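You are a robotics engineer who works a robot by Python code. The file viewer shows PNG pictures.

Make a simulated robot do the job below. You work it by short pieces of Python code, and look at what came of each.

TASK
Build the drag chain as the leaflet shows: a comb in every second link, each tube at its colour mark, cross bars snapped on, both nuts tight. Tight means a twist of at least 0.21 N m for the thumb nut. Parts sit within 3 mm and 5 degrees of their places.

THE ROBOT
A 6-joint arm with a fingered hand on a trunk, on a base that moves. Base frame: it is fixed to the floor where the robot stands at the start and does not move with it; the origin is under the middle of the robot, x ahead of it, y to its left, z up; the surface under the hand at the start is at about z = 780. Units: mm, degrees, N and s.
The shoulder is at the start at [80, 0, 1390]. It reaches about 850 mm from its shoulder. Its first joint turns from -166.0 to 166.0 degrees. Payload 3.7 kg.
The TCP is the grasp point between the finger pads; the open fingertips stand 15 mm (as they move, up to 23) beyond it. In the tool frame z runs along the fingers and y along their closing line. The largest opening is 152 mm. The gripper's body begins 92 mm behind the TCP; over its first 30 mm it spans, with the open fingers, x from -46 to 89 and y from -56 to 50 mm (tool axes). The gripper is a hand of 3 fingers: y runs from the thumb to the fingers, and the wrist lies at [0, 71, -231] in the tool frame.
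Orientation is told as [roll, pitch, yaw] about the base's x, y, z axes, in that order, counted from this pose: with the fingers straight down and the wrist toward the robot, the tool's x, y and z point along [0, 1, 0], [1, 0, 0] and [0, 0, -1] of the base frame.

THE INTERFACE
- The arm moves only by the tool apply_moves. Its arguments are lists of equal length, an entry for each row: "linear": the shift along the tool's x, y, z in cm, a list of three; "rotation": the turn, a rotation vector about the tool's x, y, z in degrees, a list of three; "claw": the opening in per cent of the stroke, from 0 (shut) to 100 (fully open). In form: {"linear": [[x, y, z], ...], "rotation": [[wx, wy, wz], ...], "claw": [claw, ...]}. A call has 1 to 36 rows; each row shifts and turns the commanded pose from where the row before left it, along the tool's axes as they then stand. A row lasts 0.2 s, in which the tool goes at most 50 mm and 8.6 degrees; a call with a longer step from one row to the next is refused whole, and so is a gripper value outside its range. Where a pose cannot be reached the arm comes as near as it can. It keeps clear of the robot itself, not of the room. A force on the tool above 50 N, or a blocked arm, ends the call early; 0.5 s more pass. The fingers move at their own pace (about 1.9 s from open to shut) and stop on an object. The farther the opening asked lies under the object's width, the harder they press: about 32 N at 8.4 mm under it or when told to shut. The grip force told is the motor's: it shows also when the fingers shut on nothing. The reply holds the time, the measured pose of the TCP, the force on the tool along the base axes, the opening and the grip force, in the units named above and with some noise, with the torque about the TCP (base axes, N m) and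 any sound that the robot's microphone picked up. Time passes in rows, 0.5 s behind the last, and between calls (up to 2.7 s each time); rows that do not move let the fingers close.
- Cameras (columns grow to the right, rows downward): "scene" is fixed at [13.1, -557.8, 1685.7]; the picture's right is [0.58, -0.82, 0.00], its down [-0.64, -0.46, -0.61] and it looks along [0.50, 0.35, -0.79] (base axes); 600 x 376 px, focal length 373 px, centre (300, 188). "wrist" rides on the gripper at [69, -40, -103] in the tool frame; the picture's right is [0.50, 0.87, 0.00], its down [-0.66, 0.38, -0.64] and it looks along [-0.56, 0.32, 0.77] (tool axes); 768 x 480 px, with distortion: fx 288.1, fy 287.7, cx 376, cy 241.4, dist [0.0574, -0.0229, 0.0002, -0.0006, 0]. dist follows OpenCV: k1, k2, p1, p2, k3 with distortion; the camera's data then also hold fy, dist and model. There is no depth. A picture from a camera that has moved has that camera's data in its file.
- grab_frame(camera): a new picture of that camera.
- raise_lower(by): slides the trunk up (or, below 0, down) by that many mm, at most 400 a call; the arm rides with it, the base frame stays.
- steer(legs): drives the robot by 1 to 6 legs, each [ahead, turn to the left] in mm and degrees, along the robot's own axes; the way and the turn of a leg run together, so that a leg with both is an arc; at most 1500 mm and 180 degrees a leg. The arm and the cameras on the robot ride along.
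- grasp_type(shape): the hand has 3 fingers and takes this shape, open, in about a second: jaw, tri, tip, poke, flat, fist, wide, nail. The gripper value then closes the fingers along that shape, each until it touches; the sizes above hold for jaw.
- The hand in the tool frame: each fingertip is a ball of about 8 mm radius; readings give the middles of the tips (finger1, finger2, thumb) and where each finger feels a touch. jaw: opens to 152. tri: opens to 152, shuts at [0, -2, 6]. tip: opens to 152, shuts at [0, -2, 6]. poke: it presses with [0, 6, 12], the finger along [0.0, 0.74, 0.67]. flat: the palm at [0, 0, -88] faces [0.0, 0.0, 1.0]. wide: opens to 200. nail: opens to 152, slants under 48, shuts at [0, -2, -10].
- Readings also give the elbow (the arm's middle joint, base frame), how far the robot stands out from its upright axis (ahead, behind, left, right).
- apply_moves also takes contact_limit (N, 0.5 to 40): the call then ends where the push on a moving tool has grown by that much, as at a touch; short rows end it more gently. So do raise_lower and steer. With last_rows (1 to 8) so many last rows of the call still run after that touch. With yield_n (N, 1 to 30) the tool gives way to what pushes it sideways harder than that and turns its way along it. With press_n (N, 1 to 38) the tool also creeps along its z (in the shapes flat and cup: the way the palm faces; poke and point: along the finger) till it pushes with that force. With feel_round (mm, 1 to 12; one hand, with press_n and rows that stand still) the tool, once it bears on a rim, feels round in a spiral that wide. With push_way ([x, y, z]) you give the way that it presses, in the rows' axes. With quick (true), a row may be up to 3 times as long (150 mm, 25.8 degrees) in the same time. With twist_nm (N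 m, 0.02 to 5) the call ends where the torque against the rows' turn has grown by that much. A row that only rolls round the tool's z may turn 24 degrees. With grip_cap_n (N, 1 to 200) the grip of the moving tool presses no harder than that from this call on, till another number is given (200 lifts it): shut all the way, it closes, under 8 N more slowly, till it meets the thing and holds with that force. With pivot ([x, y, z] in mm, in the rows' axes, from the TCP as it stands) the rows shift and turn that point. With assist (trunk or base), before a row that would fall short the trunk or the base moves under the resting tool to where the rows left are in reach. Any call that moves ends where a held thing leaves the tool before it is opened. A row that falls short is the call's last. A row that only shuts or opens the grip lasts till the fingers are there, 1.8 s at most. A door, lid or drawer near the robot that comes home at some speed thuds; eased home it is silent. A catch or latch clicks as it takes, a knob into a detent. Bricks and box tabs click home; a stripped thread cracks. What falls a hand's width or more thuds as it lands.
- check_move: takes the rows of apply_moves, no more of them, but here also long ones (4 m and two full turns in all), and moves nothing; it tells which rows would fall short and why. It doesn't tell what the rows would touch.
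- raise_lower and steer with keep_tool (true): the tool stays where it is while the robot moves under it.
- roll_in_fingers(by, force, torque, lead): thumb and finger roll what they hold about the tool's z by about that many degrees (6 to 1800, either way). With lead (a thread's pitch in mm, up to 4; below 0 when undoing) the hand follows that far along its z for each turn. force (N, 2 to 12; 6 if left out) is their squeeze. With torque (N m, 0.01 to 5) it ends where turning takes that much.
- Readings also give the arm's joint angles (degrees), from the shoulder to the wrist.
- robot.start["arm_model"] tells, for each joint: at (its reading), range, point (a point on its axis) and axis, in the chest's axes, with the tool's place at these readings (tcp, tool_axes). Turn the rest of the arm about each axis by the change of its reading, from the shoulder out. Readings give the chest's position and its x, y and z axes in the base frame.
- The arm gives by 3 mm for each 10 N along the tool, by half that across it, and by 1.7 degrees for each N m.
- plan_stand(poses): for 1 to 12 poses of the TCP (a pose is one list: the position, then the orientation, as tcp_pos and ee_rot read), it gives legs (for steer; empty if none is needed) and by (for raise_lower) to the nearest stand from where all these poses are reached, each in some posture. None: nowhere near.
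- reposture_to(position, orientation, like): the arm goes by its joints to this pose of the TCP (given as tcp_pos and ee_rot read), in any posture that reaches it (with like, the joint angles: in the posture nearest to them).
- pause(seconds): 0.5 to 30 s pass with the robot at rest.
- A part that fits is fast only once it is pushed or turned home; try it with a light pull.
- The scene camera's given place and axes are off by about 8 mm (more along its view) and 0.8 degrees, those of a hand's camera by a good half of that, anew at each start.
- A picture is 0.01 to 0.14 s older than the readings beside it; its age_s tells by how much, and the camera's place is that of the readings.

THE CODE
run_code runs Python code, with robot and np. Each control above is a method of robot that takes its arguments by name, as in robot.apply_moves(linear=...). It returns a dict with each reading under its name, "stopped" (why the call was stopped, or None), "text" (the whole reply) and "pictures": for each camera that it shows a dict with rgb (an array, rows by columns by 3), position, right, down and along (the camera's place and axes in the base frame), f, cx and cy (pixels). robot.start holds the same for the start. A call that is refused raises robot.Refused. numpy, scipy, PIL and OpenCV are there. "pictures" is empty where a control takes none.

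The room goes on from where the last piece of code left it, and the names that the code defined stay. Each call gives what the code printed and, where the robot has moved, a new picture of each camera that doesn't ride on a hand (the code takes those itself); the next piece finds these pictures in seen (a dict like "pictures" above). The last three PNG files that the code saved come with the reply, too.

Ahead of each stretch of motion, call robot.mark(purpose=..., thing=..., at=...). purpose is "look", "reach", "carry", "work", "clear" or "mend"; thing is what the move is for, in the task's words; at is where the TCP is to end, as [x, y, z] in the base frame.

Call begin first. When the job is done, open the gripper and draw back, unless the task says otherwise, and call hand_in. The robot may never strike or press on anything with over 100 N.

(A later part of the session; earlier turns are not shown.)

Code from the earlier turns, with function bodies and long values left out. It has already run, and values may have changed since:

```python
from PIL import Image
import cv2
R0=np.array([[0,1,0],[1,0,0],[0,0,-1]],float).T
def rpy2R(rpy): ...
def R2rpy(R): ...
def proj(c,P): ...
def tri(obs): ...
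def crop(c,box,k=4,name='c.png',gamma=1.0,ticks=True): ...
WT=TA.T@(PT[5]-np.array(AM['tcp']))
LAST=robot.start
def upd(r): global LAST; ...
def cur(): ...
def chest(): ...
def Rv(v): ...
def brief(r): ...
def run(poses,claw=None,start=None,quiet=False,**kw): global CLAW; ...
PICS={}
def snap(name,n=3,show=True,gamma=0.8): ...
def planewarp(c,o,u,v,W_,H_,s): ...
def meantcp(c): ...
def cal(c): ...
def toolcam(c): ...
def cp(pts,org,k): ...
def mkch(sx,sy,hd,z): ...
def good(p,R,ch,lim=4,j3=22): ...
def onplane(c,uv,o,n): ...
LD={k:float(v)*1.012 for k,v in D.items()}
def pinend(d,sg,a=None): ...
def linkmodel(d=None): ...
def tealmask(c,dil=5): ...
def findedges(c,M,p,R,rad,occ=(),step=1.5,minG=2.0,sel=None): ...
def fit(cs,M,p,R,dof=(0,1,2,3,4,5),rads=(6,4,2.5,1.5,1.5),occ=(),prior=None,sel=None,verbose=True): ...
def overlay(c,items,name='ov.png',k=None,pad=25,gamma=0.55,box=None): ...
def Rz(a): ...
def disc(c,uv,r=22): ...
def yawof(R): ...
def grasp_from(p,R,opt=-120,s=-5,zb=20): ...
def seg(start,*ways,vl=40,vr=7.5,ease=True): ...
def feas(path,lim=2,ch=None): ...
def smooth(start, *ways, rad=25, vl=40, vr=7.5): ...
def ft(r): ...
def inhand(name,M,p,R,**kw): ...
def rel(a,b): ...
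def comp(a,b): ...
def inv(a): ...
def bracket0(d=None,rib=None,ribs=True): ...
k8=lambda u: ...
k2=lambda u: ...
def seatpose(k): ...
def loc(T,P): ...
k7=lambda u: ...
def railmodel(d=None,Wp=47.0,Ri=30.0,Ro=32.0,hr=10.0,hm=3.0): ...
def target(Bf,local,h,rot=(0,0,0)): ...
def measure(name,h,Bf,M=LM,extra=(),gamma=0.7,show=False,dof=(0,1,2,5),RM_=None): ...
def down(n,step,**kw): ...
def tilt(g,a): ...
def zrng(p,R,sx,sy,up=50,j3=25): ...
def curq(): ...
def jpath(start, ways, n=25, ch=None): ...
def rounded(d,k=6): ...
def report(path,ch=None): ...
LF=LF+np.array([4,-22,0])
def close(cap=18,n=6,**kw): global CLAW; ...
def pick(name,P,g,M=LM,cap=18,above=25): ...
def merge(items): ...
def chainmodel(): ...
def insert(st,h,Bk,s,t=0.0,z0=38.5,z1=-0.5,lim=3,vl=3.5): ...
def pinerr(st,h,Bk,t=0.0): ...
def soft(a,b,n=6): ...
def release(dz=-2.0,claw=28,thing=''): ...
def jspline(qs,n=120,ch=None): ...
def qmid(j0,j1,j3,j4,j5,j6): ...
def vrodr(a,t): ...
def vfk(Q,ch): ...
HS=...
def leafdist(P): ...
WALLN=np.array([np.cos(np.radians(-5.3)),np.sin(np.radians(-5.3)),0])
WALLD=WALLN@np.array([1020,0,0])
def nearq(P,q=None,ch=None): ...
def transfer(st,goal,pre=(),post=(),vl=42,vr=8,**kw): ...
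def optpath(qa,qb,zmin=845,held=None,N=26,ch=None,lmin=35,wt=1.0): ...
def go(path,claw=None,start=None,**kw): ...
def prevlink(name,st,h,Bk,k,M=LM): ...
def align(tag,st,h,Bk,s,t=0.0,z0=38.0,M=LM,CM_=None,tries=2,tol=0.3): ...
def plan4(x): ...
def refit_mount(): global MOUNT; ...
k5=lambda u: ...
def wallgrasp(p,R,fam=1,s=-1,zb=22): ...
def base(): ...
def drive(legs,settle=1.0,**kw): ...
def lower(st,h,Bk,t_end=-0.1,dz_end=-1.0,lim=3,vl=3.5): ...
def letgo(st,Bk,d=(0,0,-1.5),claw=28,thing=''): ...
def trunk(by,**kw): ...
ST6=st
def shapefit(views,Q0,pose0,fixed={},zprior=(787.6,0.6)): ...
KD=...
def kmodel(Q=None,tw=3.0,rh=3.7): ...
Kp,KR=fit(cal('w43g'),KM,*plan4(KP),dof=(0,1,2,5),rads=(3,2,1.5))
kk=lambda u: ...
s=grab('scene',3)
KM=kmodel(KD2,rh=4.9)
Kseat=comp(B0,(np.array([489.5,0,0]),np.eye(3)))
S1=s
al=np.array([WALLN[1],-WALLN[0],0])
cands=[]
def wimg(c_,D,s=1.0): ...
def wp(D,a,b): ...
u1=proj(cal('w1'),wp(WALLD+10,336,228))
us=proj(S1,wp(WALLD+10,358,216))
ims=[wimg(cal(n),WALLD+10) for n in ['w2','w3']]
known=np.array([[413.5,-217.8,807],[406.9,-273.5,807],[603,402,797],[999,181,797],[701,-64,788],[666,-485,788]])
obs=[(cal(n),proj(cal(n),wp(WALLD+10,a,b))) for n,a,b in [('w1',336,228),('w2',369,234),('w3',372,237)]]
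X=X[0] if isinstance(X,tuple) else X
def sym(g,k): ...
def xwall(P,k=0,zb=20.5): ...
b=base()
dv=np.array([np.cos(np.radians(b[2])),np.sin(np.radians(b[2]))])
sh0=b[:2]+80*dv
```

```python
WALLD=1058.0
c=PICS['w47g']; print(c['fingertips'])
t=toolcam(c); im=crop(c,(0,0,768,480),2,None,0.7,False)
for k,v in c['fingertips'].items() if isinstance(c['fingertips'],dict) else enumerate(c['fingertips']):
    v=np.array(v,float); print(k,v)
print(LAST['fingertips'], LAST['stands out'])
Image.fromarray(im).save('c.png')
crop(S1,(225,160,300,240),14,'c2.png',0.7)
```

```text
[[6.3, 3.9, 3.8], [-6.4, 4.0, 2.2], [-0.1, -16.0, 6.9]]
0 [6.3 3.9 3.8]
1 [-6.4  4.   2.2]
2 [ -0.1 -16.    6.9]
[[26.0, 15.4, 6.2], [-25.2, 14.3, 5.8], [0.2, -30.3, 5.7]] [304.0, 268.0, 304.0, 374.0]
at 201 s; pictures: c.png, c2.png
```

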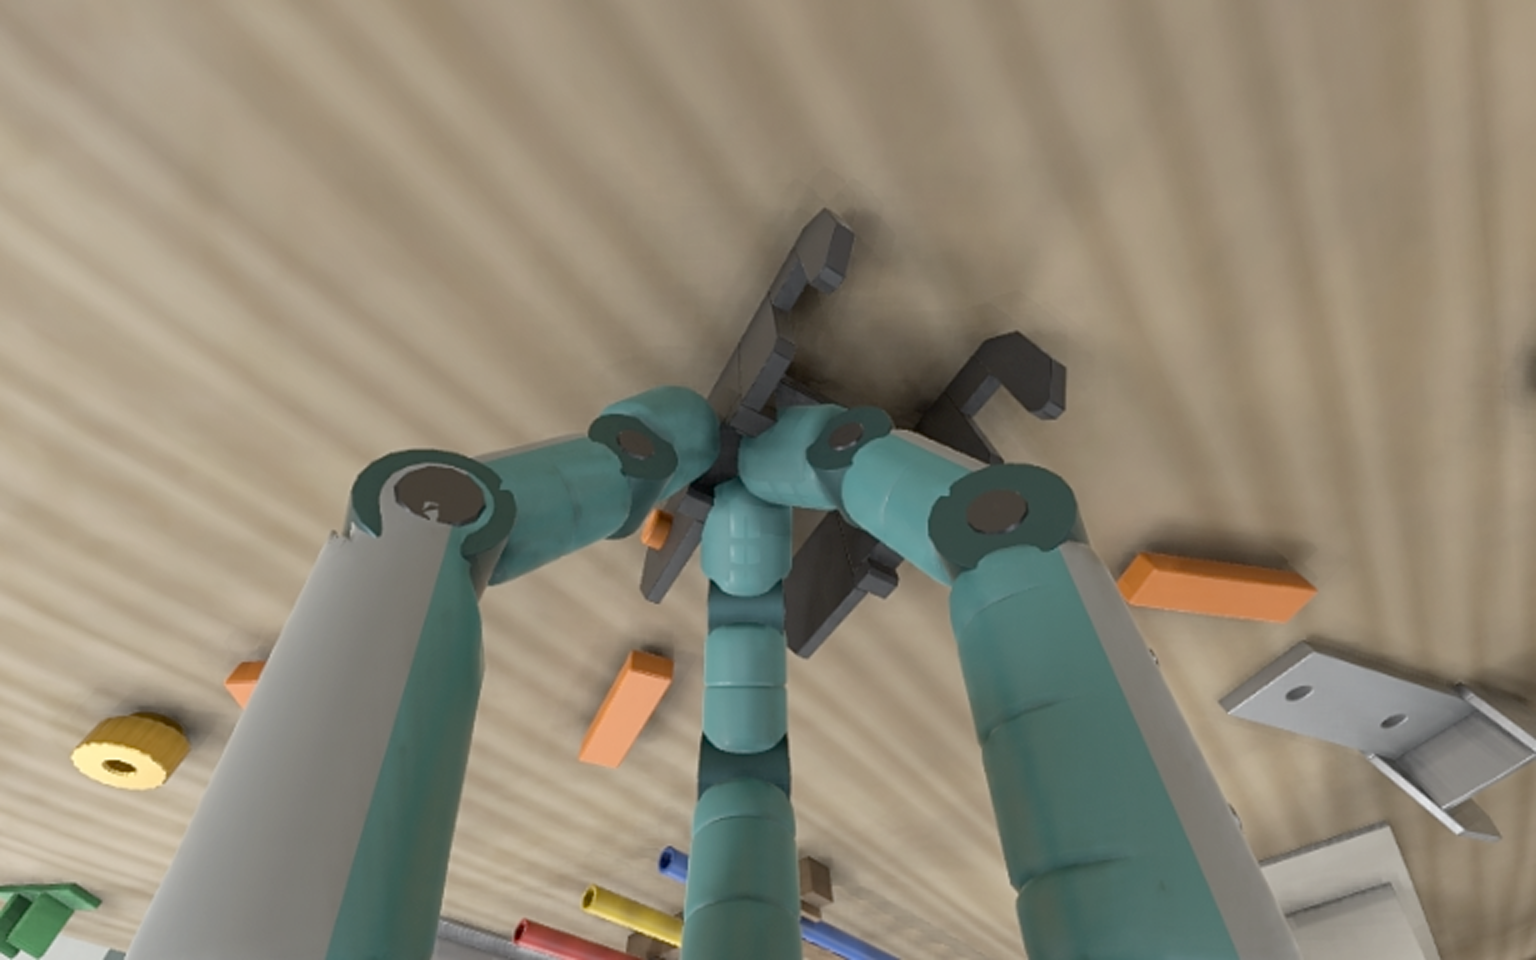

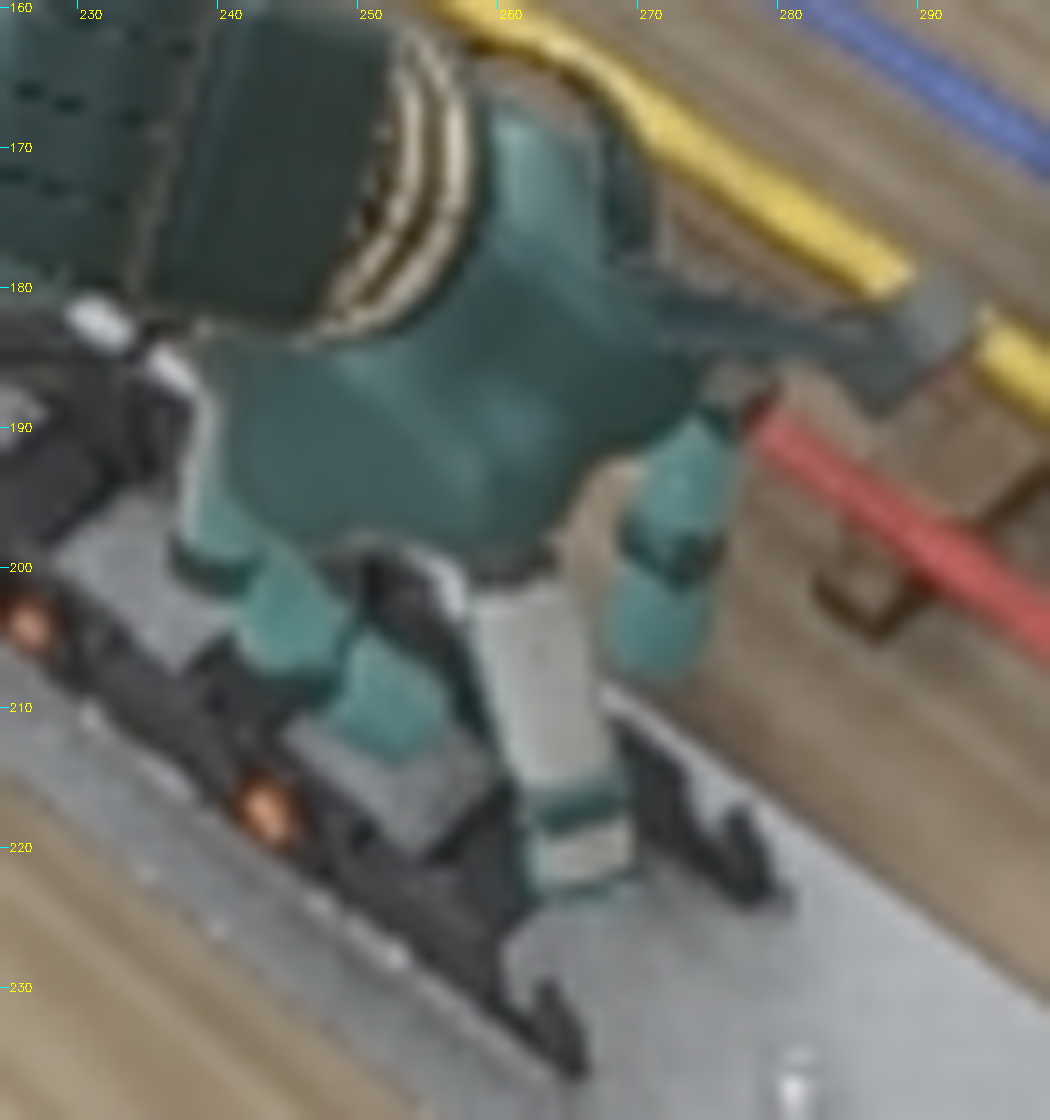

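```python
def fj(name,pts,off=9.5):
    t=toolcam(PICS[name]); e=np.array([0.866,0.5,0]); n=np.array([0.5,-0.866,0])
    P=onplane(t,k2(pts),n*off,n); return np.c_[P@e,P[:,2]].round(1)
print(fj('w47g',[(843,437),(995,512)]))
print(PICS['w1']['fingertips'],fj('w1',[(1215,300),(1290,480)]))
print(PICS['w47']['fingertips'])
crop(PICS['w47'],(0,0,768,480),2,'c.png',0.7,False)
```

```text
[[ 25.1 -17.4]
 [ 42.5 -46.4]]
[[72.6, 41.8, 6.2], [-72.6, 41.5, 6.2], [0.6, -84.7, 5.8]] [[ 79.  -23.5]
 [ 68.4 -55.6]]
[[27.0, 14.7, 6.1], [-27.2, 13.8, 6.5], [-0.1, -30.7, 6.0]]
at 201 s; pictures: c.png
```

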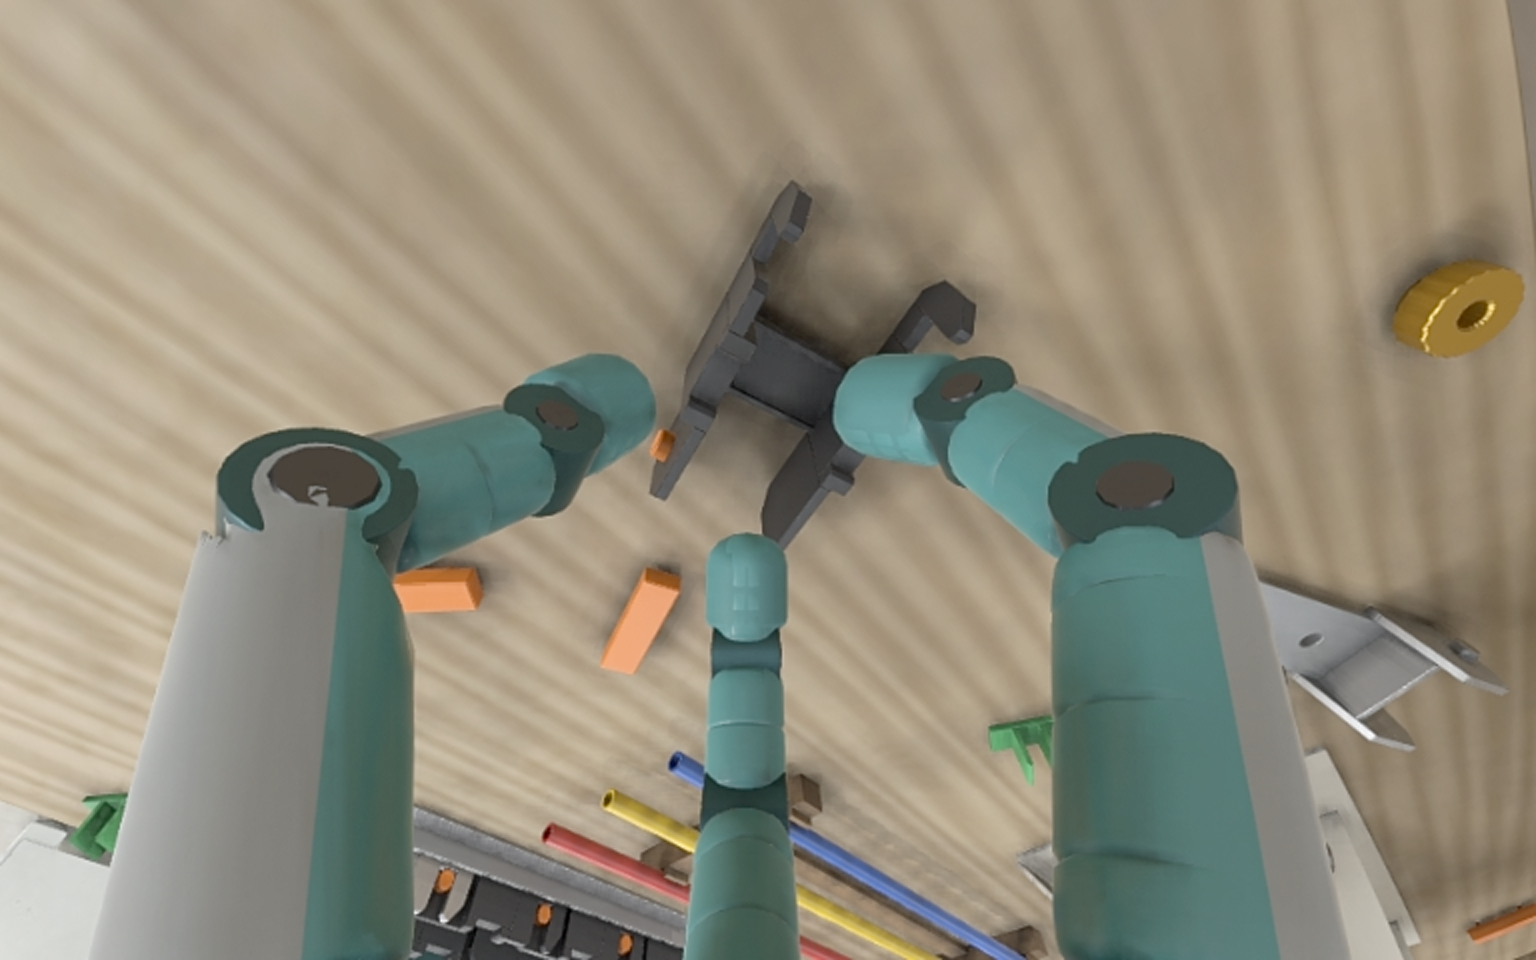

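```python
print(optpath.__globals__ is globals(), optpath.__globals__['WALLD'])
def xgrasp(P,k=1,zb=19,roll=8,pitch=4,yw=6.0):
    # frame with y = +s, z down; leaned by roll (wrist toward -t) and pitch (wrist toward +s)
    Rl=Rv([roll,0,0])@Rv([0,pitch,0])
    R=P[1]@Rl@R0
    p=P[0]+P[1]@np.array([-13.1,0,zb])+R@np.array([0,yw,-6])
    return p,R@Rv([0,0,-120*k])
def armclear(P,ch):
    out=[]
    for q in good(*P,ch,0,5):
        p,R,el=vfk(q[None],ch); w=p[0]+R[0]@WT; f=np.linspace(0,1,12)[:,None]
        pts=p[0]+HS[:,:3]@R[0].T
        out.append((q.round().tolist(),'wrist',w.round().tolist(),'leaf-axis',leafdist(w+(el[0]-w)*f).min().round(),'leaf hand',(leafdist(pts)-HS[:,3]).min().round(),'wall',(WALLD-pts@WALLN-HS[:,3]).min().round()))
    return out
sx,sy=sh0+60*dv
for roll,pitch in ((0,0),(8,4),(6,3),(10,0)):
    g=xgrasp((Kp,KR),1,19,roll,pitch); h=rel(g,(Kp,KR)); q=comp(Kseat,inv(h))
    print(roll,pitch,g[0].round(1),R2rpy(g[1]).round(1))
    for z in (1305,):
        ch=mkch(sx,sy,-12,z); print('  pick',armclear(g,ch)); print('  place',armclear(q,ch)); print('  place+45',armclear((q[0]+[0,0,45],q[1]),ch))
```

```text
True 1058.0
0 0 [920.8  23.4 813.5] [   0.     0.  -128.5]
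  pick [([12.0, 40.0, 0.0, 52.0, 39.0, -83.0, 103.0], 'wrist', [877.0, -32.0, 1044.0], 'leaf-axis', np.float64(52.0), 'leaf hand', np.float64(-8.0), 'wall', np.float64(25.0))]
  place [([67.0, 10.0, 0.0, 103.0, -40.0, -100.0, -114.0], 'wrist', [479.0, -167.0, 1046.0], 'leaf-axis', np.float64(314.0), 'leaf hand', np.float64(222.0), 'wall', np.float64(506.0))]
  place+45 [([67.0, 13.0, 0.0, 110.0, -41.0, -107.0, -120.0], 'wrist', [479.0, -167.0, 1091.0], 'leaf-axis', np.float64(336.0), 'leaf hand', np.float64(240.0), 'wall', np.float64(506.0))]
8 4 [921.4  24.1 813. ] [  -0.6   -8.9 -128.2]
  pick [([8.0, 44.0, 0.0, 47.0, 30.0, -82.0, 107.0], 'wrist', [902.0, -4.0, 1052.0], 'leaf-axis', np.float64(86.0), 'leaf hand', np.float64(29.0), 'wall', np.float64(15.0))]
  place [([73.0, 12.0, 0.0, 103.0, -30.0, -101.0, -118.0], 'wrist', [443.0, -179.0, 1054.0], 'leaf-axis', np.float64(347.0), 'leaf hand', np.float64(230.0), 'wall', np.float64(540.0))]
  place+45 [([73.0, 14.0, 0.0, 109.0, -31.0, -109.0, -123.0], 'wrist', [443.0, -179.0, 1099.0], 'leaf-axis', np.float64(356.0), 'leaf hand', np.float64(246.0), 'wall', np.float64(540.0))]
6 3 [921.3  23.9 813.1] [  -0.4   -6.7 -128.4]
  pick [([9.0, 43.0, 0.0, 49.0, 32.0, -82.0, 106.0], 'wrist', [896.0, -11.0, 1050.0], 'leaf-axis', np.float64(77.0), 'leaf hand', np.float64(19.0), 'wall', np.float64(17.0))]
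  place [([71.0, 11.0, 0.0, 103.0, -32.0, -101.0, -117.0], 'wrist', [452.0, -176.0, 1052.0], 'leaf-axis', np.float64(339.0), 'leaf hand', np.float64(228.0), 'wall', np.float64(531.0))]
  place+45 [([71.0, 14.0, 0.0, 109.0, -34.0, -109.0, -122.0], 'wrist', [452.0, -176.0, 1097.0], 'leaf-axis', np.float64(352.0), 'leaf hand', np.float64(246.0), 'wall', np.float64(531.0))]
10 0 [921.8  23.8 813.4] [  -5.    -8.6 -128.2]
  pick [([9.0, 50.0, 0.0, 35.0, 32.0, -80.0, 105.0], 'wrist', [916.0, -16.0, 1051.0], 'leaf-axis', np.float64(80.0), 'leaf hand', np.float64(29.0), 'wall', np.float64(9.0))]
  place [([74.0, 9.0, 0.0, 106.0, -28.0, -98.0, -116.0], 'wrist', [437.0, -162.0, 1053.0], 'leaf-axis', np.float64(352.0), 'leaf hand', np.float64(234.0), 'wall', np.float64(548.0))]
  place+45 [([74.0, 12.0, 0.0, 113.0, -29.0, -107.0, -121.0], 'wrist', [437.0, -162.0, 1098.0], 'leaf-axis', np.float64(360.0), 'leaf hand', np.float64(247.0), 'wall', np.float64(548.0))]
at 201 s; pictures: none, as the robot has not moved
```

```python
print('window corner',onplane(S1,np.array([[1135/2.5,105/2.5],[850/2.5,0.]]),WALLN*1040,WALLN).round())
st=ST6
robot.mark(purpose='clear',thing='link 6',at=(st[0]+[0,0,55]).tolist())
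up=(st[0]+[0,0,55],st[1])
r=go(seg(st,up,vl=22),28,st)
g=xgrasp((Kp,KR),1,19,7,3)
robot.mark(purpose='reach',thing='end bracket',at=g[0].round(1).tolist())
r=drive([[60,0]],settle=0)
print(base(),chest()[0],cur()[0])
H=(g[0]+[0,0,105],g[1])
print(armclear(H,chest()))
st=cur(); path=transfer(st,H,zmin=860)
for p_ in path[::3]: print(p_[0].round(),R2rpy(p_[1]).round(),armclear(p_,chest())[0][3:])
```

```text
window corner [[1011. -362. 1134.]
 [1046.   19. 1129.]]
time_s: 202.5 | tcp_pos: [438.4, -134.3, 872.9] | ee_rot: [6.8, -0.6, 172.4] | force: [0.4, -0.1, -0.1] | ft_torque: [-0.01, 0.01, 0.01] | opening: 43.0 | grasp_force: 0.0 | joint angles: [73.6, -0.5, 0.0, 113.8, 37.3, -95.6, 109.2] {"joints allow a turn about the tool's z of": [60.0, -30.0]}
   err [-0.7 -0.4 -1.1] [0.05 0.03 0.04]
base [333.2, 191.3, -11.8] t 204.1 {}
[333.2 191.3 -11.8] [ 332.1  193.  1373.1] [ 496.4 -145.3  872.4]
[([9.0, 43.0, 0.0, 56.0, 31.0, -89.0, 110.0], 'wrist', [900.0, -10.0, 1156.0], 'leaf-axis', np.float64(131.0), 'leaf hand', np.float64(67.0), 'wall', np.float64(16.0))]
low z [851, 865, 876, 886, 894, 901, 907, 911, 913, 914, 913, 910, 905, 901, 897] leaf 35.0 wall 16.0 elbow z 1031.0 tilt 8.0 q [   9.   -2.   56.   31. -105.  109.] [ 74.  43. 127.  37. -89. 122.]
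rows 14 feasible True
[ 511. -135.  882.] [  7.  -1. 175.] ('leaf-axis', np.float64(378.0), 'leaf hand', np.float64(161.0), 'wall', np.float64(459.0))
[603. -64. 920.] [   7.   -3. -166.] ('leaf-axis', np.float64(322.0), 'leaf hand', np.float64(109.0), 'wall', np.float64(354.0))
[704.   0. 935.] [   7.   -4. -148.] ('leaf-axis', np.float64(247.0), 'leaf hand', np.float64(44.0), 'wall', np.float64(247.0))
[821.  31. 926.] [   3.   -6. -135.] ('leaf-axis', np.float64(156.0), 'leaf hand', np.float64(42.0), 'wall', np.float64(124.0))
[916.  24. 918.] [  -1.   -7. -129.] ('leaf-axis', np.float64(130.0), 'leaf hand', np.float64(64.0), 'wall', np.float64(21.0))
at 204 s; pictures: scene
```

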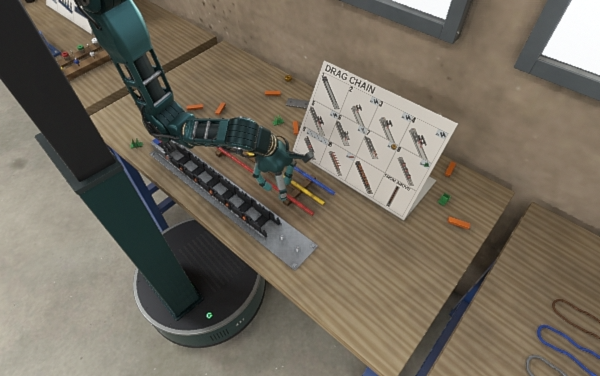

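```python
H=(g[0]+[-22,10,110],g[1])
st=cur(); path=transfer(st,H,zmin=860,lmin=50)
r=go(path,list(np.linspace(28,19,len(path))),st)
snap('w52',4)
c=cal('w52'); overlay(c,[(KM,Kp,KR)],'ov.png',gamma=0.8)
```

```text
low z [851, 864, 873, 878, 883, 886, 890, 892, 894, 894, 894, 893, 894, 895, 897] leaf 50.0 wall 39.0 elbow z 1031.0 tilt 8.0 q [   9.   -2.   67.   31. -103.  109.] [ 74.  38. 124.  37. -94. 121.]
rows 14 feasible True
time_s: 207.3 | tcp_pos: [900.1, 32.5, 922.6] | ee_rot: [-0.8, -7.8, -128.2] | force: [0.5, -0.1, 0.3] | ft_torque: [0.01, 0.01, 0.0] | opening: 27.3 | grasp_force: 0.0 | joint angles: [8.7, 38.0, 0.0, 67.3, 30.8, -94.3, 113.4] {"joints allow a turn about the tool's z of": [60.0, -50.0]}
   err [ 0.7 -1.5 -0.5] [-0.27  0.06  0.11]
at 207 s; pictures: scene, w52.png, ov.png
```

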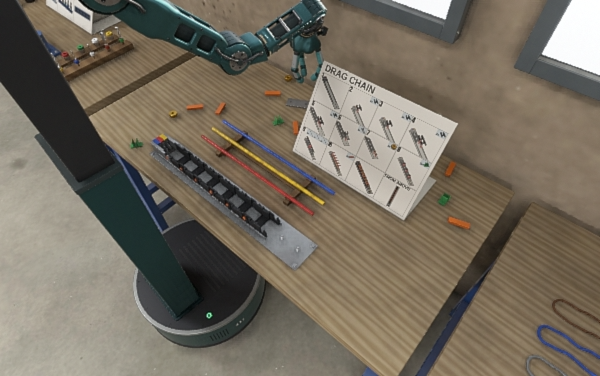

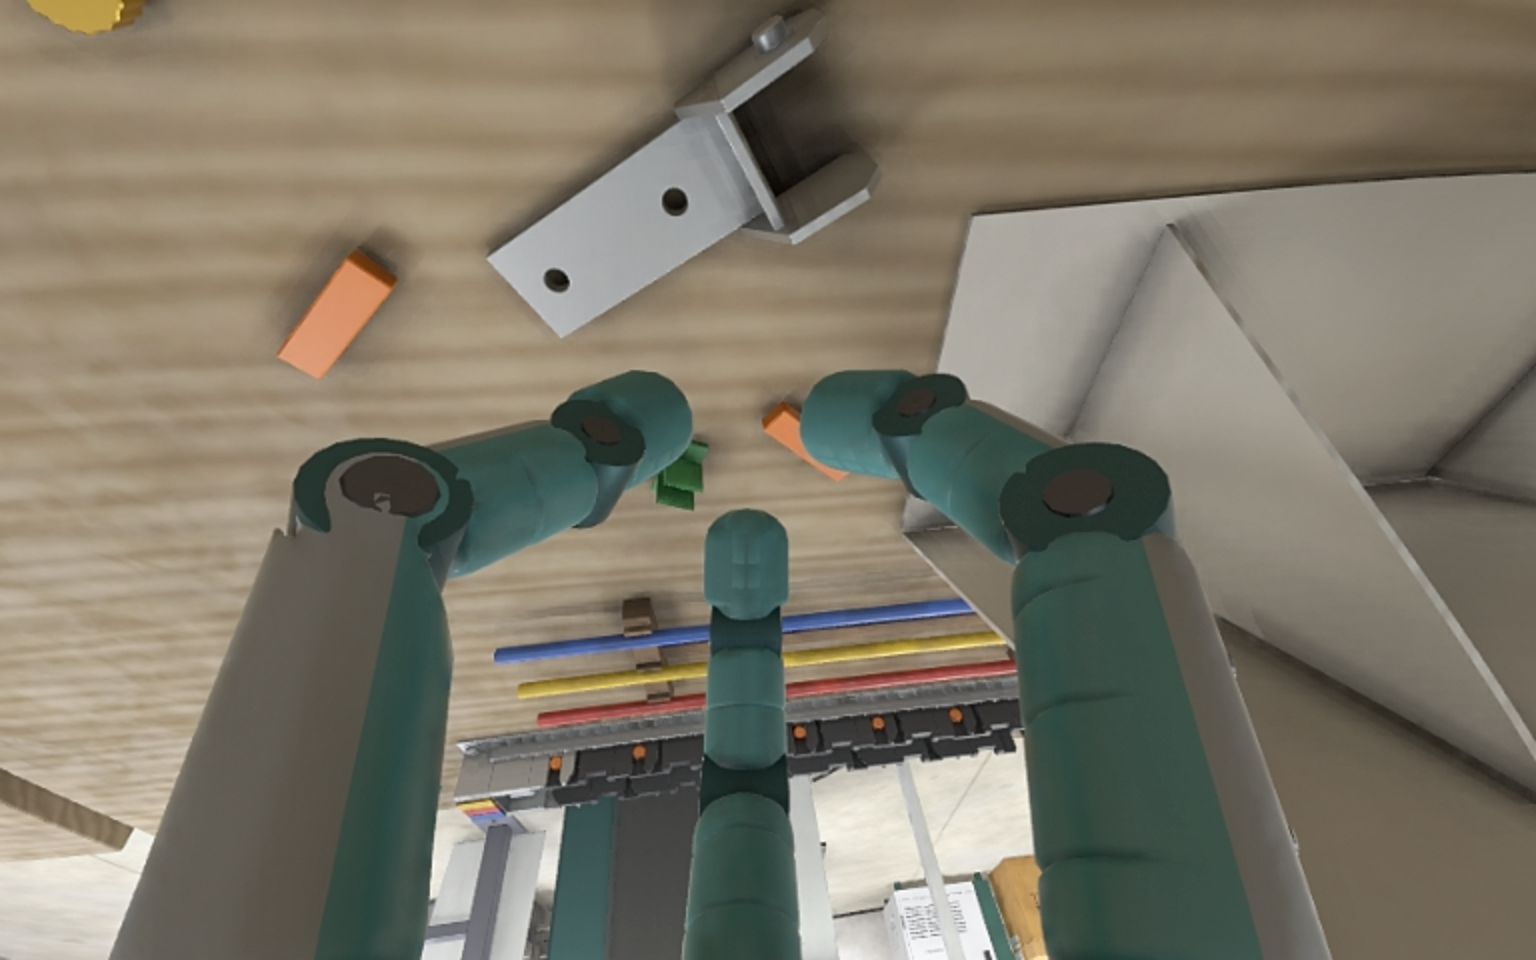

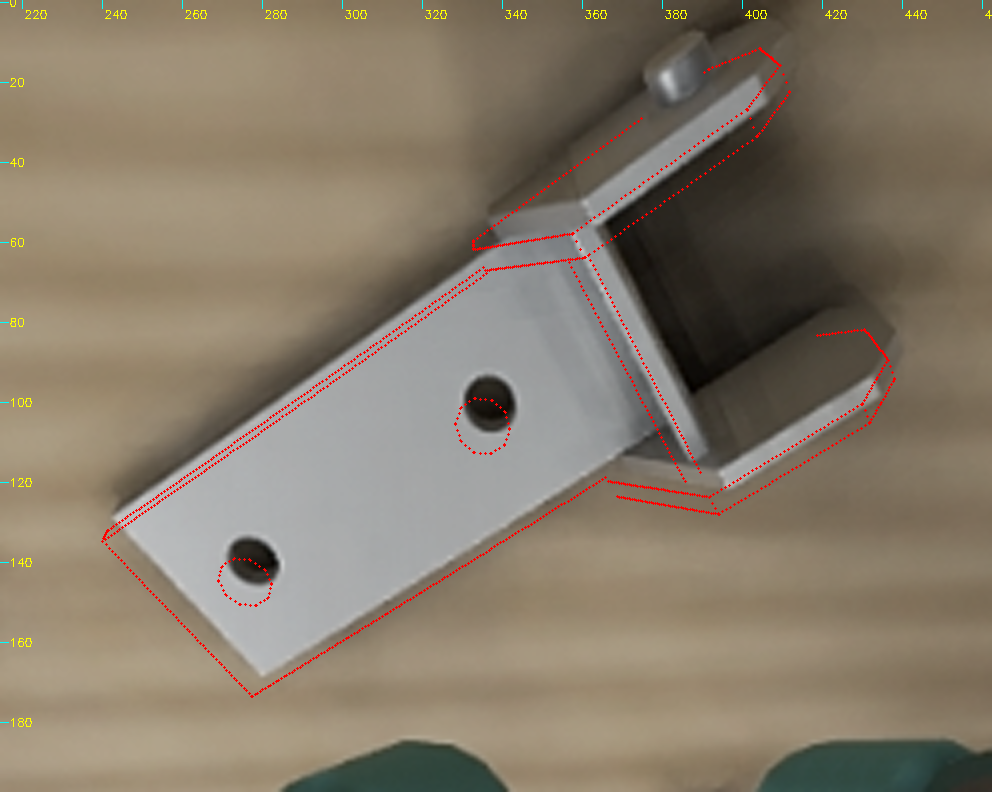

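```python
Kp,KR=fit(cal('w52'),KM,Kp,KR,dof=(0,1,2,5),rads=(10,7,4,2.5,1.5,1.5),prior=[10,10,2,1,1,3])
g=xgrasp((Kp,KR),1,19,7,3); print(g[0])
r=upd(robot.raise_lower(by=-60.)); brief(r); print(chest()[0])
st=cur(); H2=(g[0]+[0,0,34],g[1]); print(armclear(H2,chest()),armclear(g,chest()))
r=go(soft(st,H2,4),19,st)
snap('w53',4)
c=cal('w53'); Kp,KR=fit(c,KM,Kp,KR,dof=(0,1,2,5),rads=(6,4,2.5,1.5,1.5),prior=[10,10,2,1,1,3]); overlay(c,[(KM,Kp,KR)],'ov.png',gamma=0.8)
```

```text
fit n [535] of [547] rms 0.32 p [921.27  27.98 786.56] rpy [  0.    0.  111.9] sd [0.11 0.13 0.43 0.08]
[924.44378363  21.93543407 811.19092259]
time_s: 208.6 | tcp_pos: [901.2, 33.5, 863.2] | ee_rot: [-0.8, -7.7, -128.3] | force: [-0.1, -0.7, -0.1] | ft_torque: [0.0, -0.03, 0.01] | opening: 27.3 | grasp_force: 0.2 | joint angles: [8.7, 38.0, 0.0, 67.3, 30.9, -94.3, 113.4] {}
[ 333.5  191.  1313.7]
[([9.0, 44.0, 0.0, 52.0, 31.0, -87.0, 108.0], 'wrist', [903.0, -12.0, 1083.0], 'leaf-axis', np.float64(85.0), 'leaf hand', np.float64(29.0), 'wall', np.float64(13.0))] [([9.0, 45.0, 0.0, 42.0, 32.0, -79.0, 104.0], 'wrist', [903.0, -12.0, 1049.0], 'leaf-axis', np.float64(79.0), 'leaf hand', np.float64(23.0), 'wall', np.float64(13.0))]
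time_s: 209.9 | tcp_pos: [923.0, 22.1, 845.0] | ee_rot: [-0.9, -7.5, -127.8] | force: [0.1, 0.0, -0.6] | ft_torque: [-0.01, -0.02, 0.01] | opening: 27.3 | grasp_force: 0.1 | joint angles: [9.1, 43.8, 0.0, 52.0, 31.3, -86.6, 107.8] {"joints allow a turn about the tool's z of": [60.0, -20.0]}
   err [-1.4  0.2 -0.2] [ 0.03 -0.05  0.06]
fit n [366] of [391] rms 0.31 p [921.44  27.46 786.01] rpy [  0.     0.   111.13] sd [0.12 0.23 0.47 0.09]
at 210 s; pictures: scene, w53.png, ov.png
```

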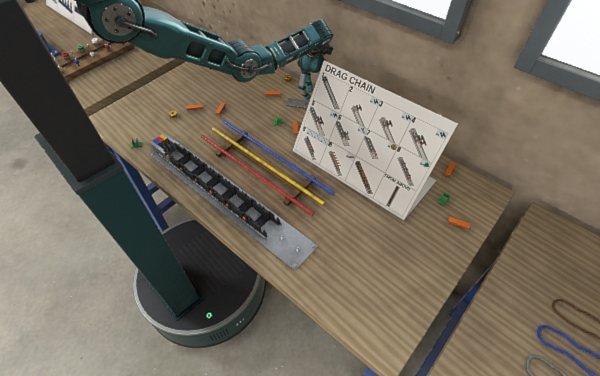

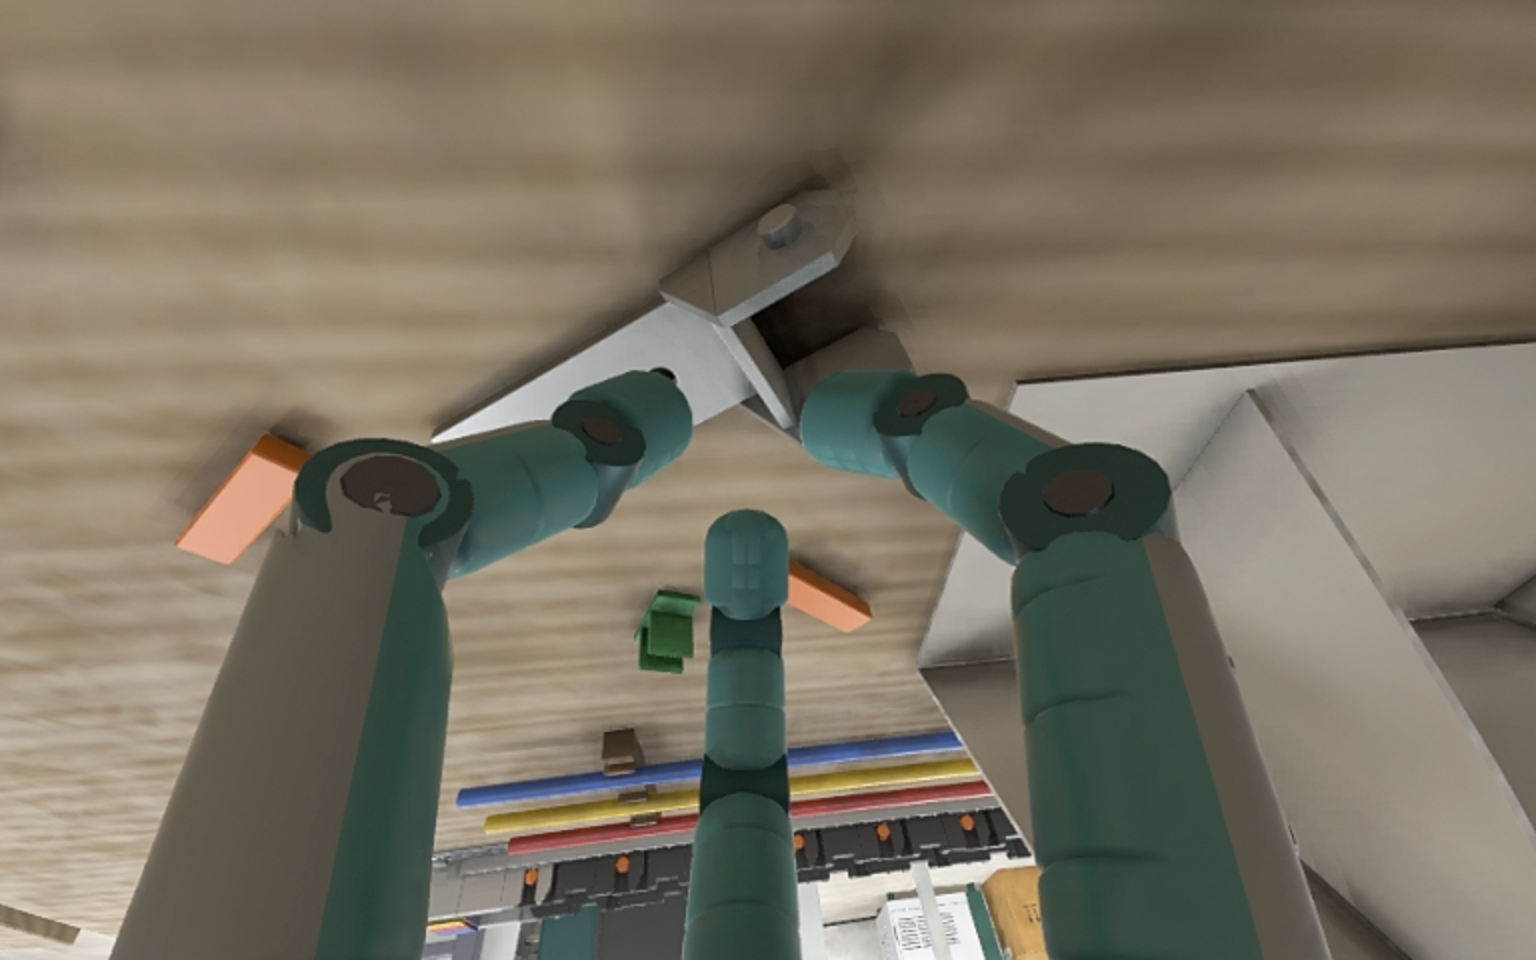

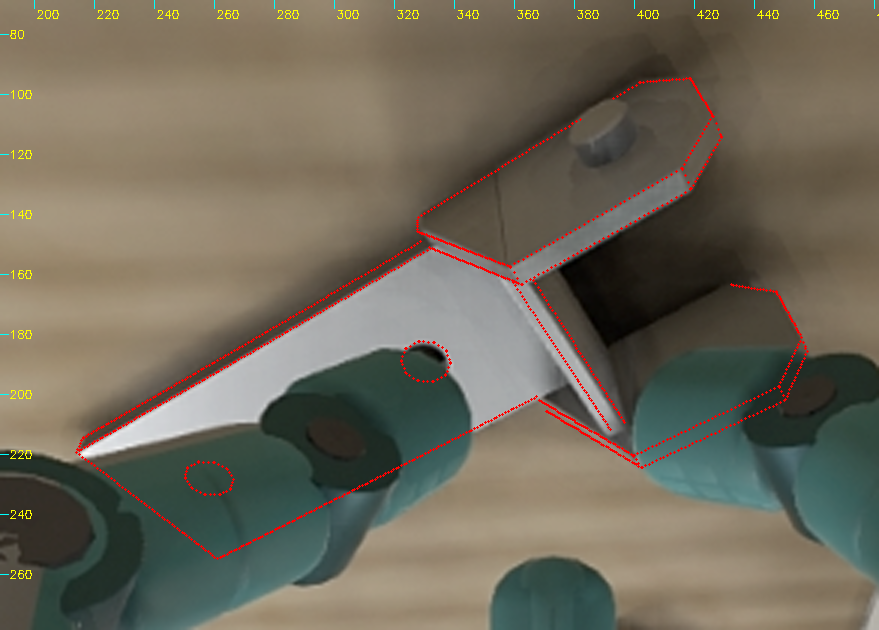

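```python
crop(PICS['w52'],(235,0,445,180),7,'c.png',0.7)
crop(PICS['w53'],(310,85,465,235),9,'c2.png',0.6)
```

```text
at 210 s; pictures: c.png, c2.png
```

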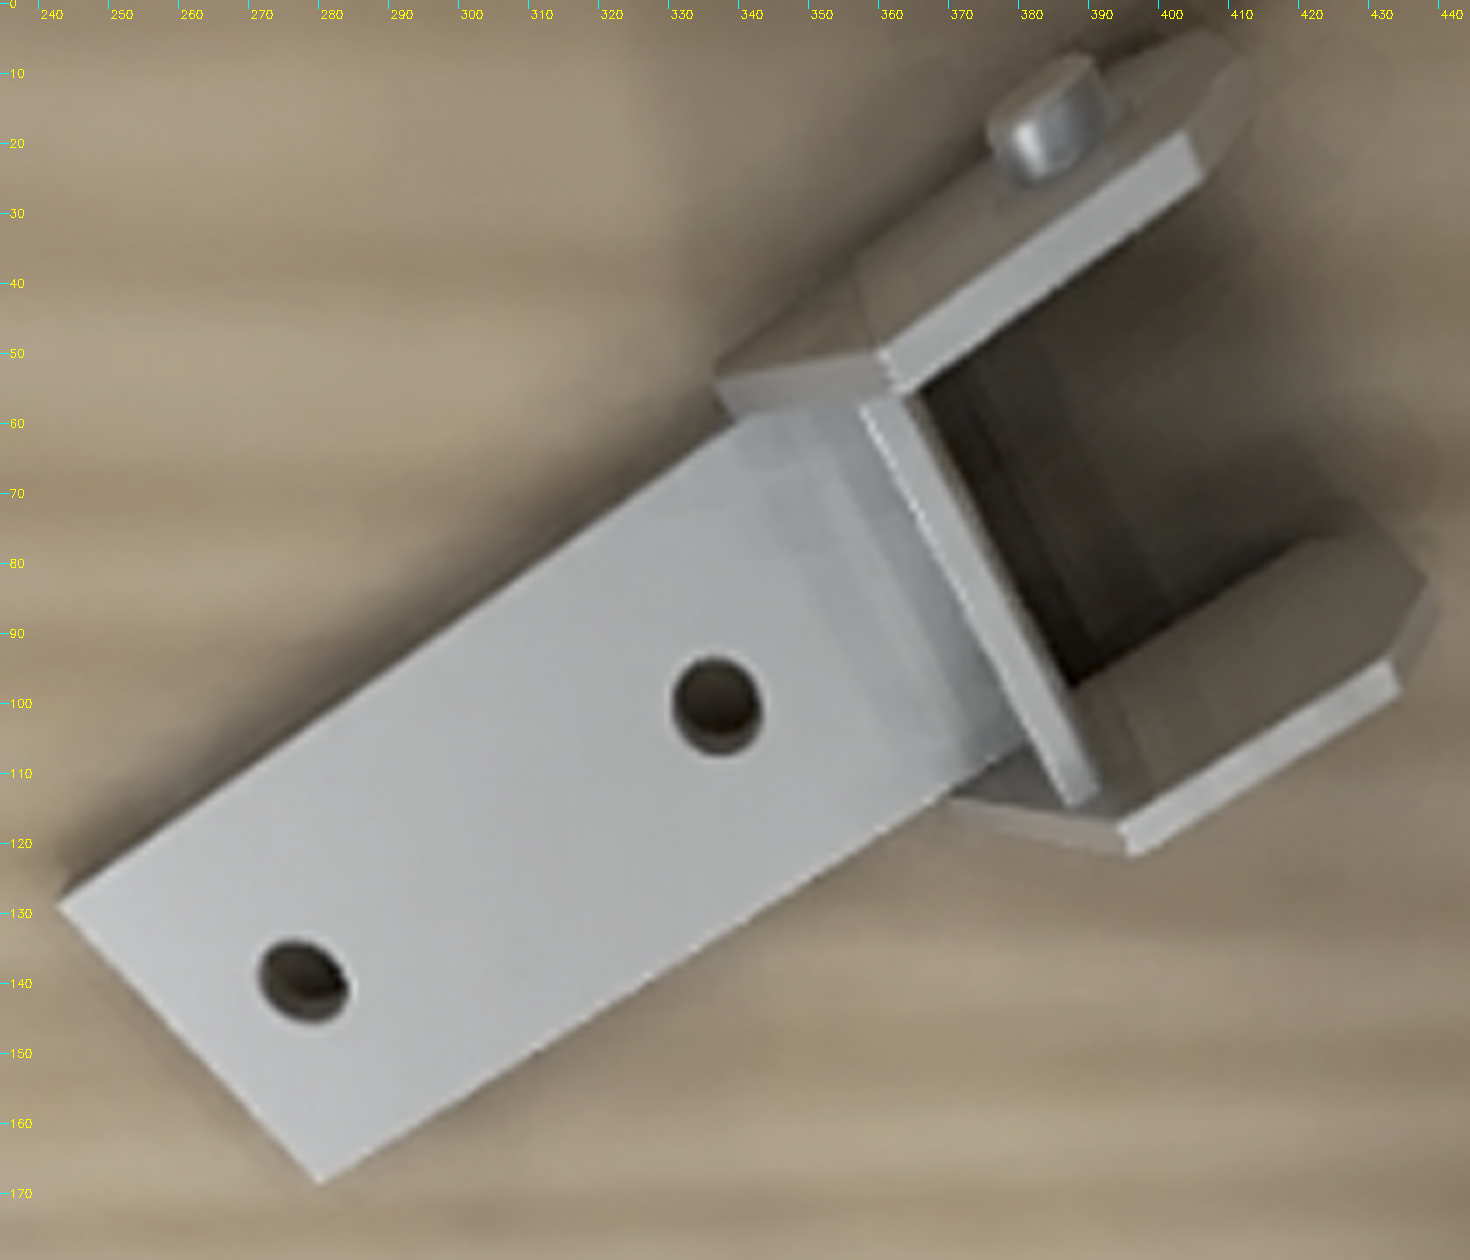

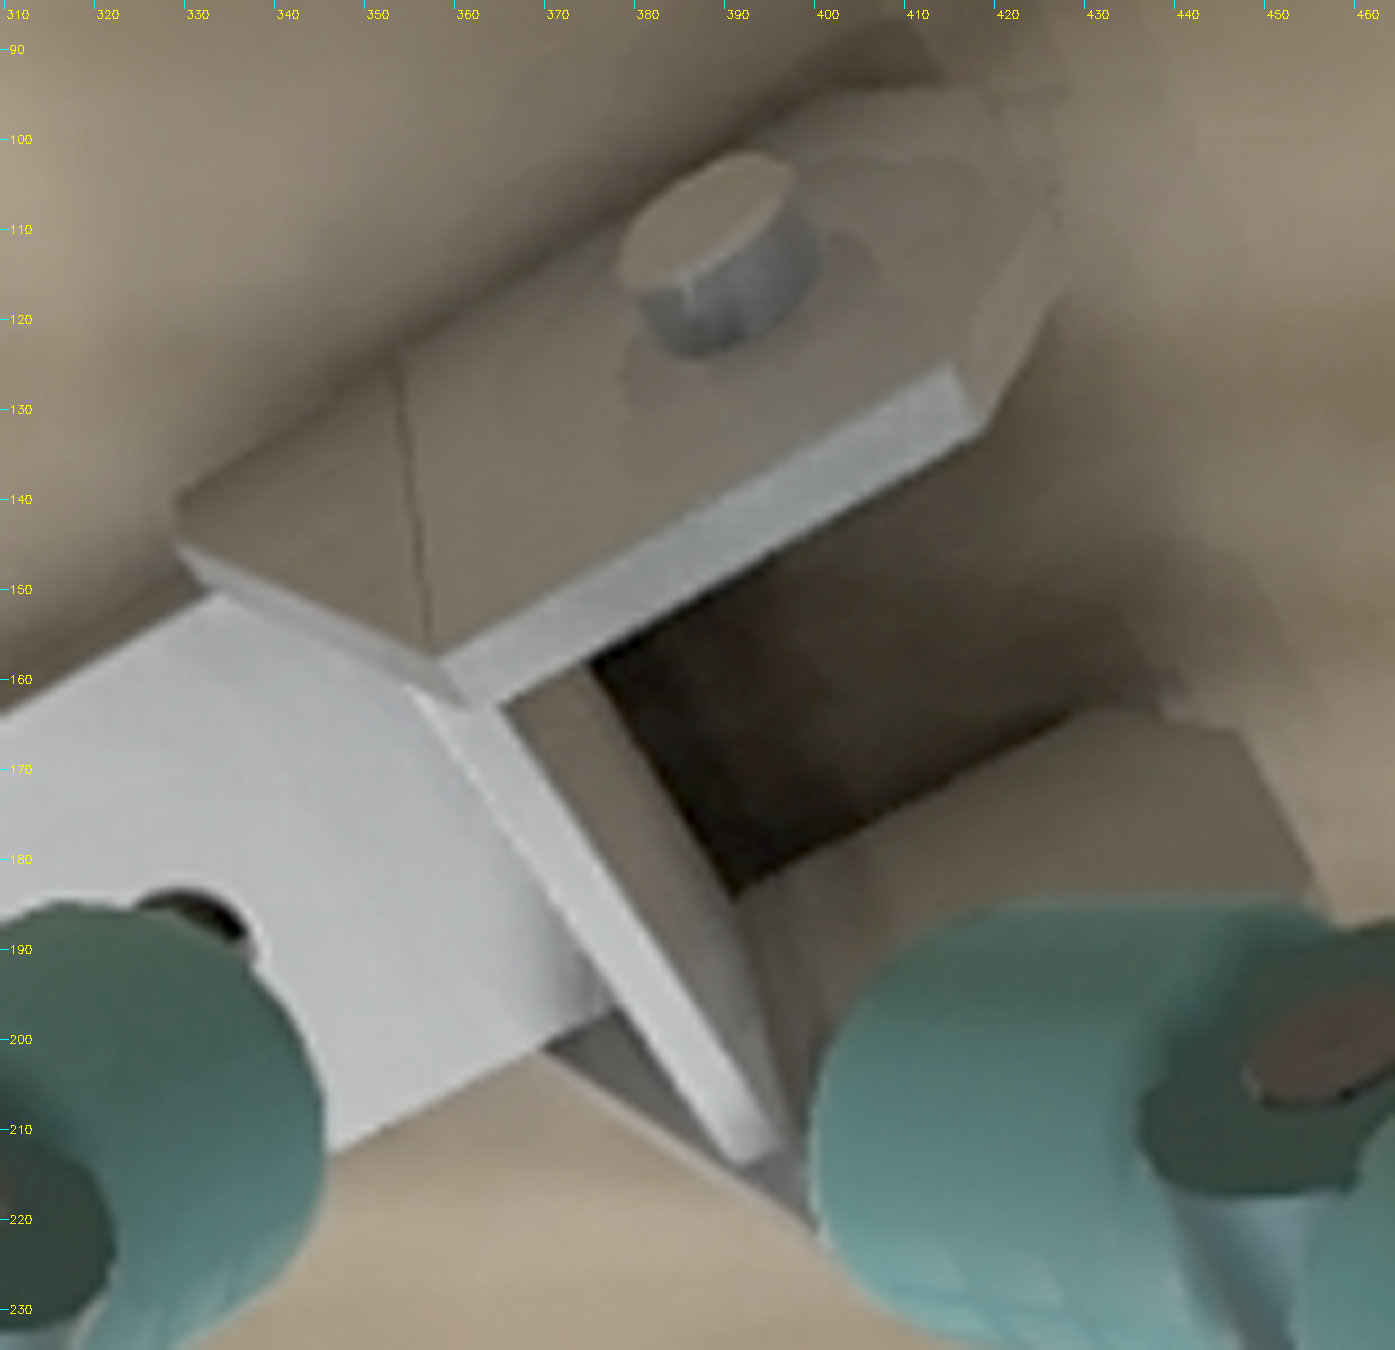

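```python
v52=[((58,906),'(se,-Wb,tb)'),((320,1185),'(se,Wb,tb)'),((304,982),'(h2,0,tb)'),((717,706),'(h1,0,tb)'),((877,351),'(st,-Wi-ti,H)'),((899,396),'(st,-Wi,H)'),((1184,130),'(-c1,-Wi-ti,H)'),((1205,176),'(-c1,-Wi,H)'),((1117,824),'(st,Wi,H)'),((1132,857),'(st,Wi+ti,H)'),((1388,660),'(-c1,Wi,H)'),((1402,693),'(-c1,Wi+ti,H)'),((1067,807),'(sw,Wi,hw)'),((1098,790),'(sw-tw,Wi,hw)'),((1427,579),'(-e1,Wi,H/2+hz)'),((716,381),'(sf,-Wi-ti,hf)'),((741,419),'(sf,-Wi,hf)'),((1073,688),'(sw-tw,Wi,0)')]
v53=[((433,661),'(st,-Wi-ti,H)'),((470,712),'(st,-Wi,H)'),((950,364),'(-c1,-Wi-ti,H)'),((981,428),'(-c1,-Wi,H)'),((177,541),'(sf,-Wi-ti,hf)'),((216,594),'(sf,-Wi,hf)'),((176,500),'(sf,-Wi-ti,0)'),((738,1166),'(sw,Wi,hw)'),((781,1144),'(sw-tw,Wi,hw)'),((736,897),'(sw-tw,Wi,0)'),((1097,707),'(-c1,Wi,0)'),((1240,730),'(-e1,Wi,H/2-hz)'),((709,222),'(pc,-Wp,H/2)'),((536,1048),'(sf,Wi,hf)')]
Q0=dict(se=89.4,Wb=19.6,tb=4.8,h1=17,h2=73,sw=-11.6,tw=3,hw=26,sf=2.4,hf=5.5,c1=42.4,e1=49.3,ti=3.4,pc=-35,Wp=28.4)
pose,Q=shapefit([(cal('w52'),v52,(235,0),7),(cal('w53'),v53,(310,85),9)],Q0,[*Kp,yawof(KR)],fixed=dict(st=-14.75,Wi=LD['Wi'],H=LD['H'],hz=LD['hz']),zprior=(786.5,2))
c=cal('w52'); P=onplane(c,cp([(672,706),(763,706),(717,655),(717,757)],(235,0),7),np.array([0,0,pose[2]+Q['tb']]),np.array([0,0,1.])); print('hole dia',np.linalg.norm(P[0]-P[1]),np.linalg.norm(P[2]-P[3]))
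```

```text
[920.73  28.1  785.77 111.46] {'se': (88.37, 0.62), 'Wb': (19.57, 0.19), 'tb': (5.66, 0.89), 'h1': (16.98, 0.35), 'h2': (72.62, 0.56), 'sw': (-11.17, 0.24), 'tw': (3.82, 0.33), 'hw': (26.83, 0.34), 'sf': (0.84, 0.17), 'hf': (5.56, 0.34), 'c1': (42.8, 0.15), 'e1': (49.76, 0.25), 'ti': (3.57, 0.11), 'pc': (-35.12, 0.18), 'Wp': (28.14, 0.19)} rms 0.34
hole dia 9.35288087779349 9.859751287374976
at 210 s; pictures: none, as the robot has not moved
```

```python
KD.update(Wb=19.6,tb=5.2,se=88.8,h1=17.0,h2=72.9,sf=0.9,hf=5.5,st_=-14.75,sw=-11.1,hw=26.8)
KM=kmodel(KD,tw=3.8,rh=4.8)
c=cal('w53'); Kp,KR=fit(c,KM,Kp,KR,dof=(0,1,2,5),rads=(4,2.5,1.5,1.5),prior=[10,10,2,1,1,3])
g=xgrasp((Kp,KR),1,19.5,7,3,yw=6.5)
st=meantcp(PICS['w53']); print(g[0]-st[0])
r=run(soft(st,g,5),19,start=st); ft(r)
snap('w54',3,show=False); h0=rel(meantcp(PICS['w54']),(Kp,KR)); h1=inhand('w54',KM,*h0,rads=(4,2.5,1.5,1.5))
print('tips in bracket frame',loc(h1,np.array(r['fingertips'])).round(1))
overlay(toolcam(PICS['w54']),[(KM,*h1)],'ov.png',gamma=0.7)
```

```text
fit n [380] of [396] rms 0.24 p [922.    27.9  787.47] rpy [  0.    0.  111.2] sd [0.11 0.21 0.42 0.08]
[  1.37562907   1.01045436 -32.20256252]
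time_s: 211.2 | tcp_pos: [925.7, 22.4, 812.7] | ee_rot: [-1.1, -7.4, -128.8] | force: [0.0, -0.5, -0.1] | ft_torque: [-0.01, 0.03, -0.01] | opening: 27.3 | grasp_force: 0.1 | joint angles: [8.9, 45.2, 0.0, 42.0, 31.7, -78.8, 104.4] {"joints allow a turn about the tool's z of": [60.0, -10.0]}
   err [0.8 0.1 0.1] [ 0.23  0.04 -0.27]
  tips [[19.6, 11.2, 6.4], [-19.9, 11.2, 6.1], [-0.1, -23.3, 7.4]] touch None grip 0.1 open 27.3
fit n [335] of [354] rms 0.27 p [-5.48 -6.13 25.26] rpy [ 172.9     2.39 -150.78] sd [0.12 0.17 0.2  0.17 0.14 0.13]
tips in bracket frame [[-29.5   0.4  20.3]
 [  4.9  19.6  21.6]
 [  4.4 -19.7  15.4]]
at 211 s; pictures: scene, ov.png
```

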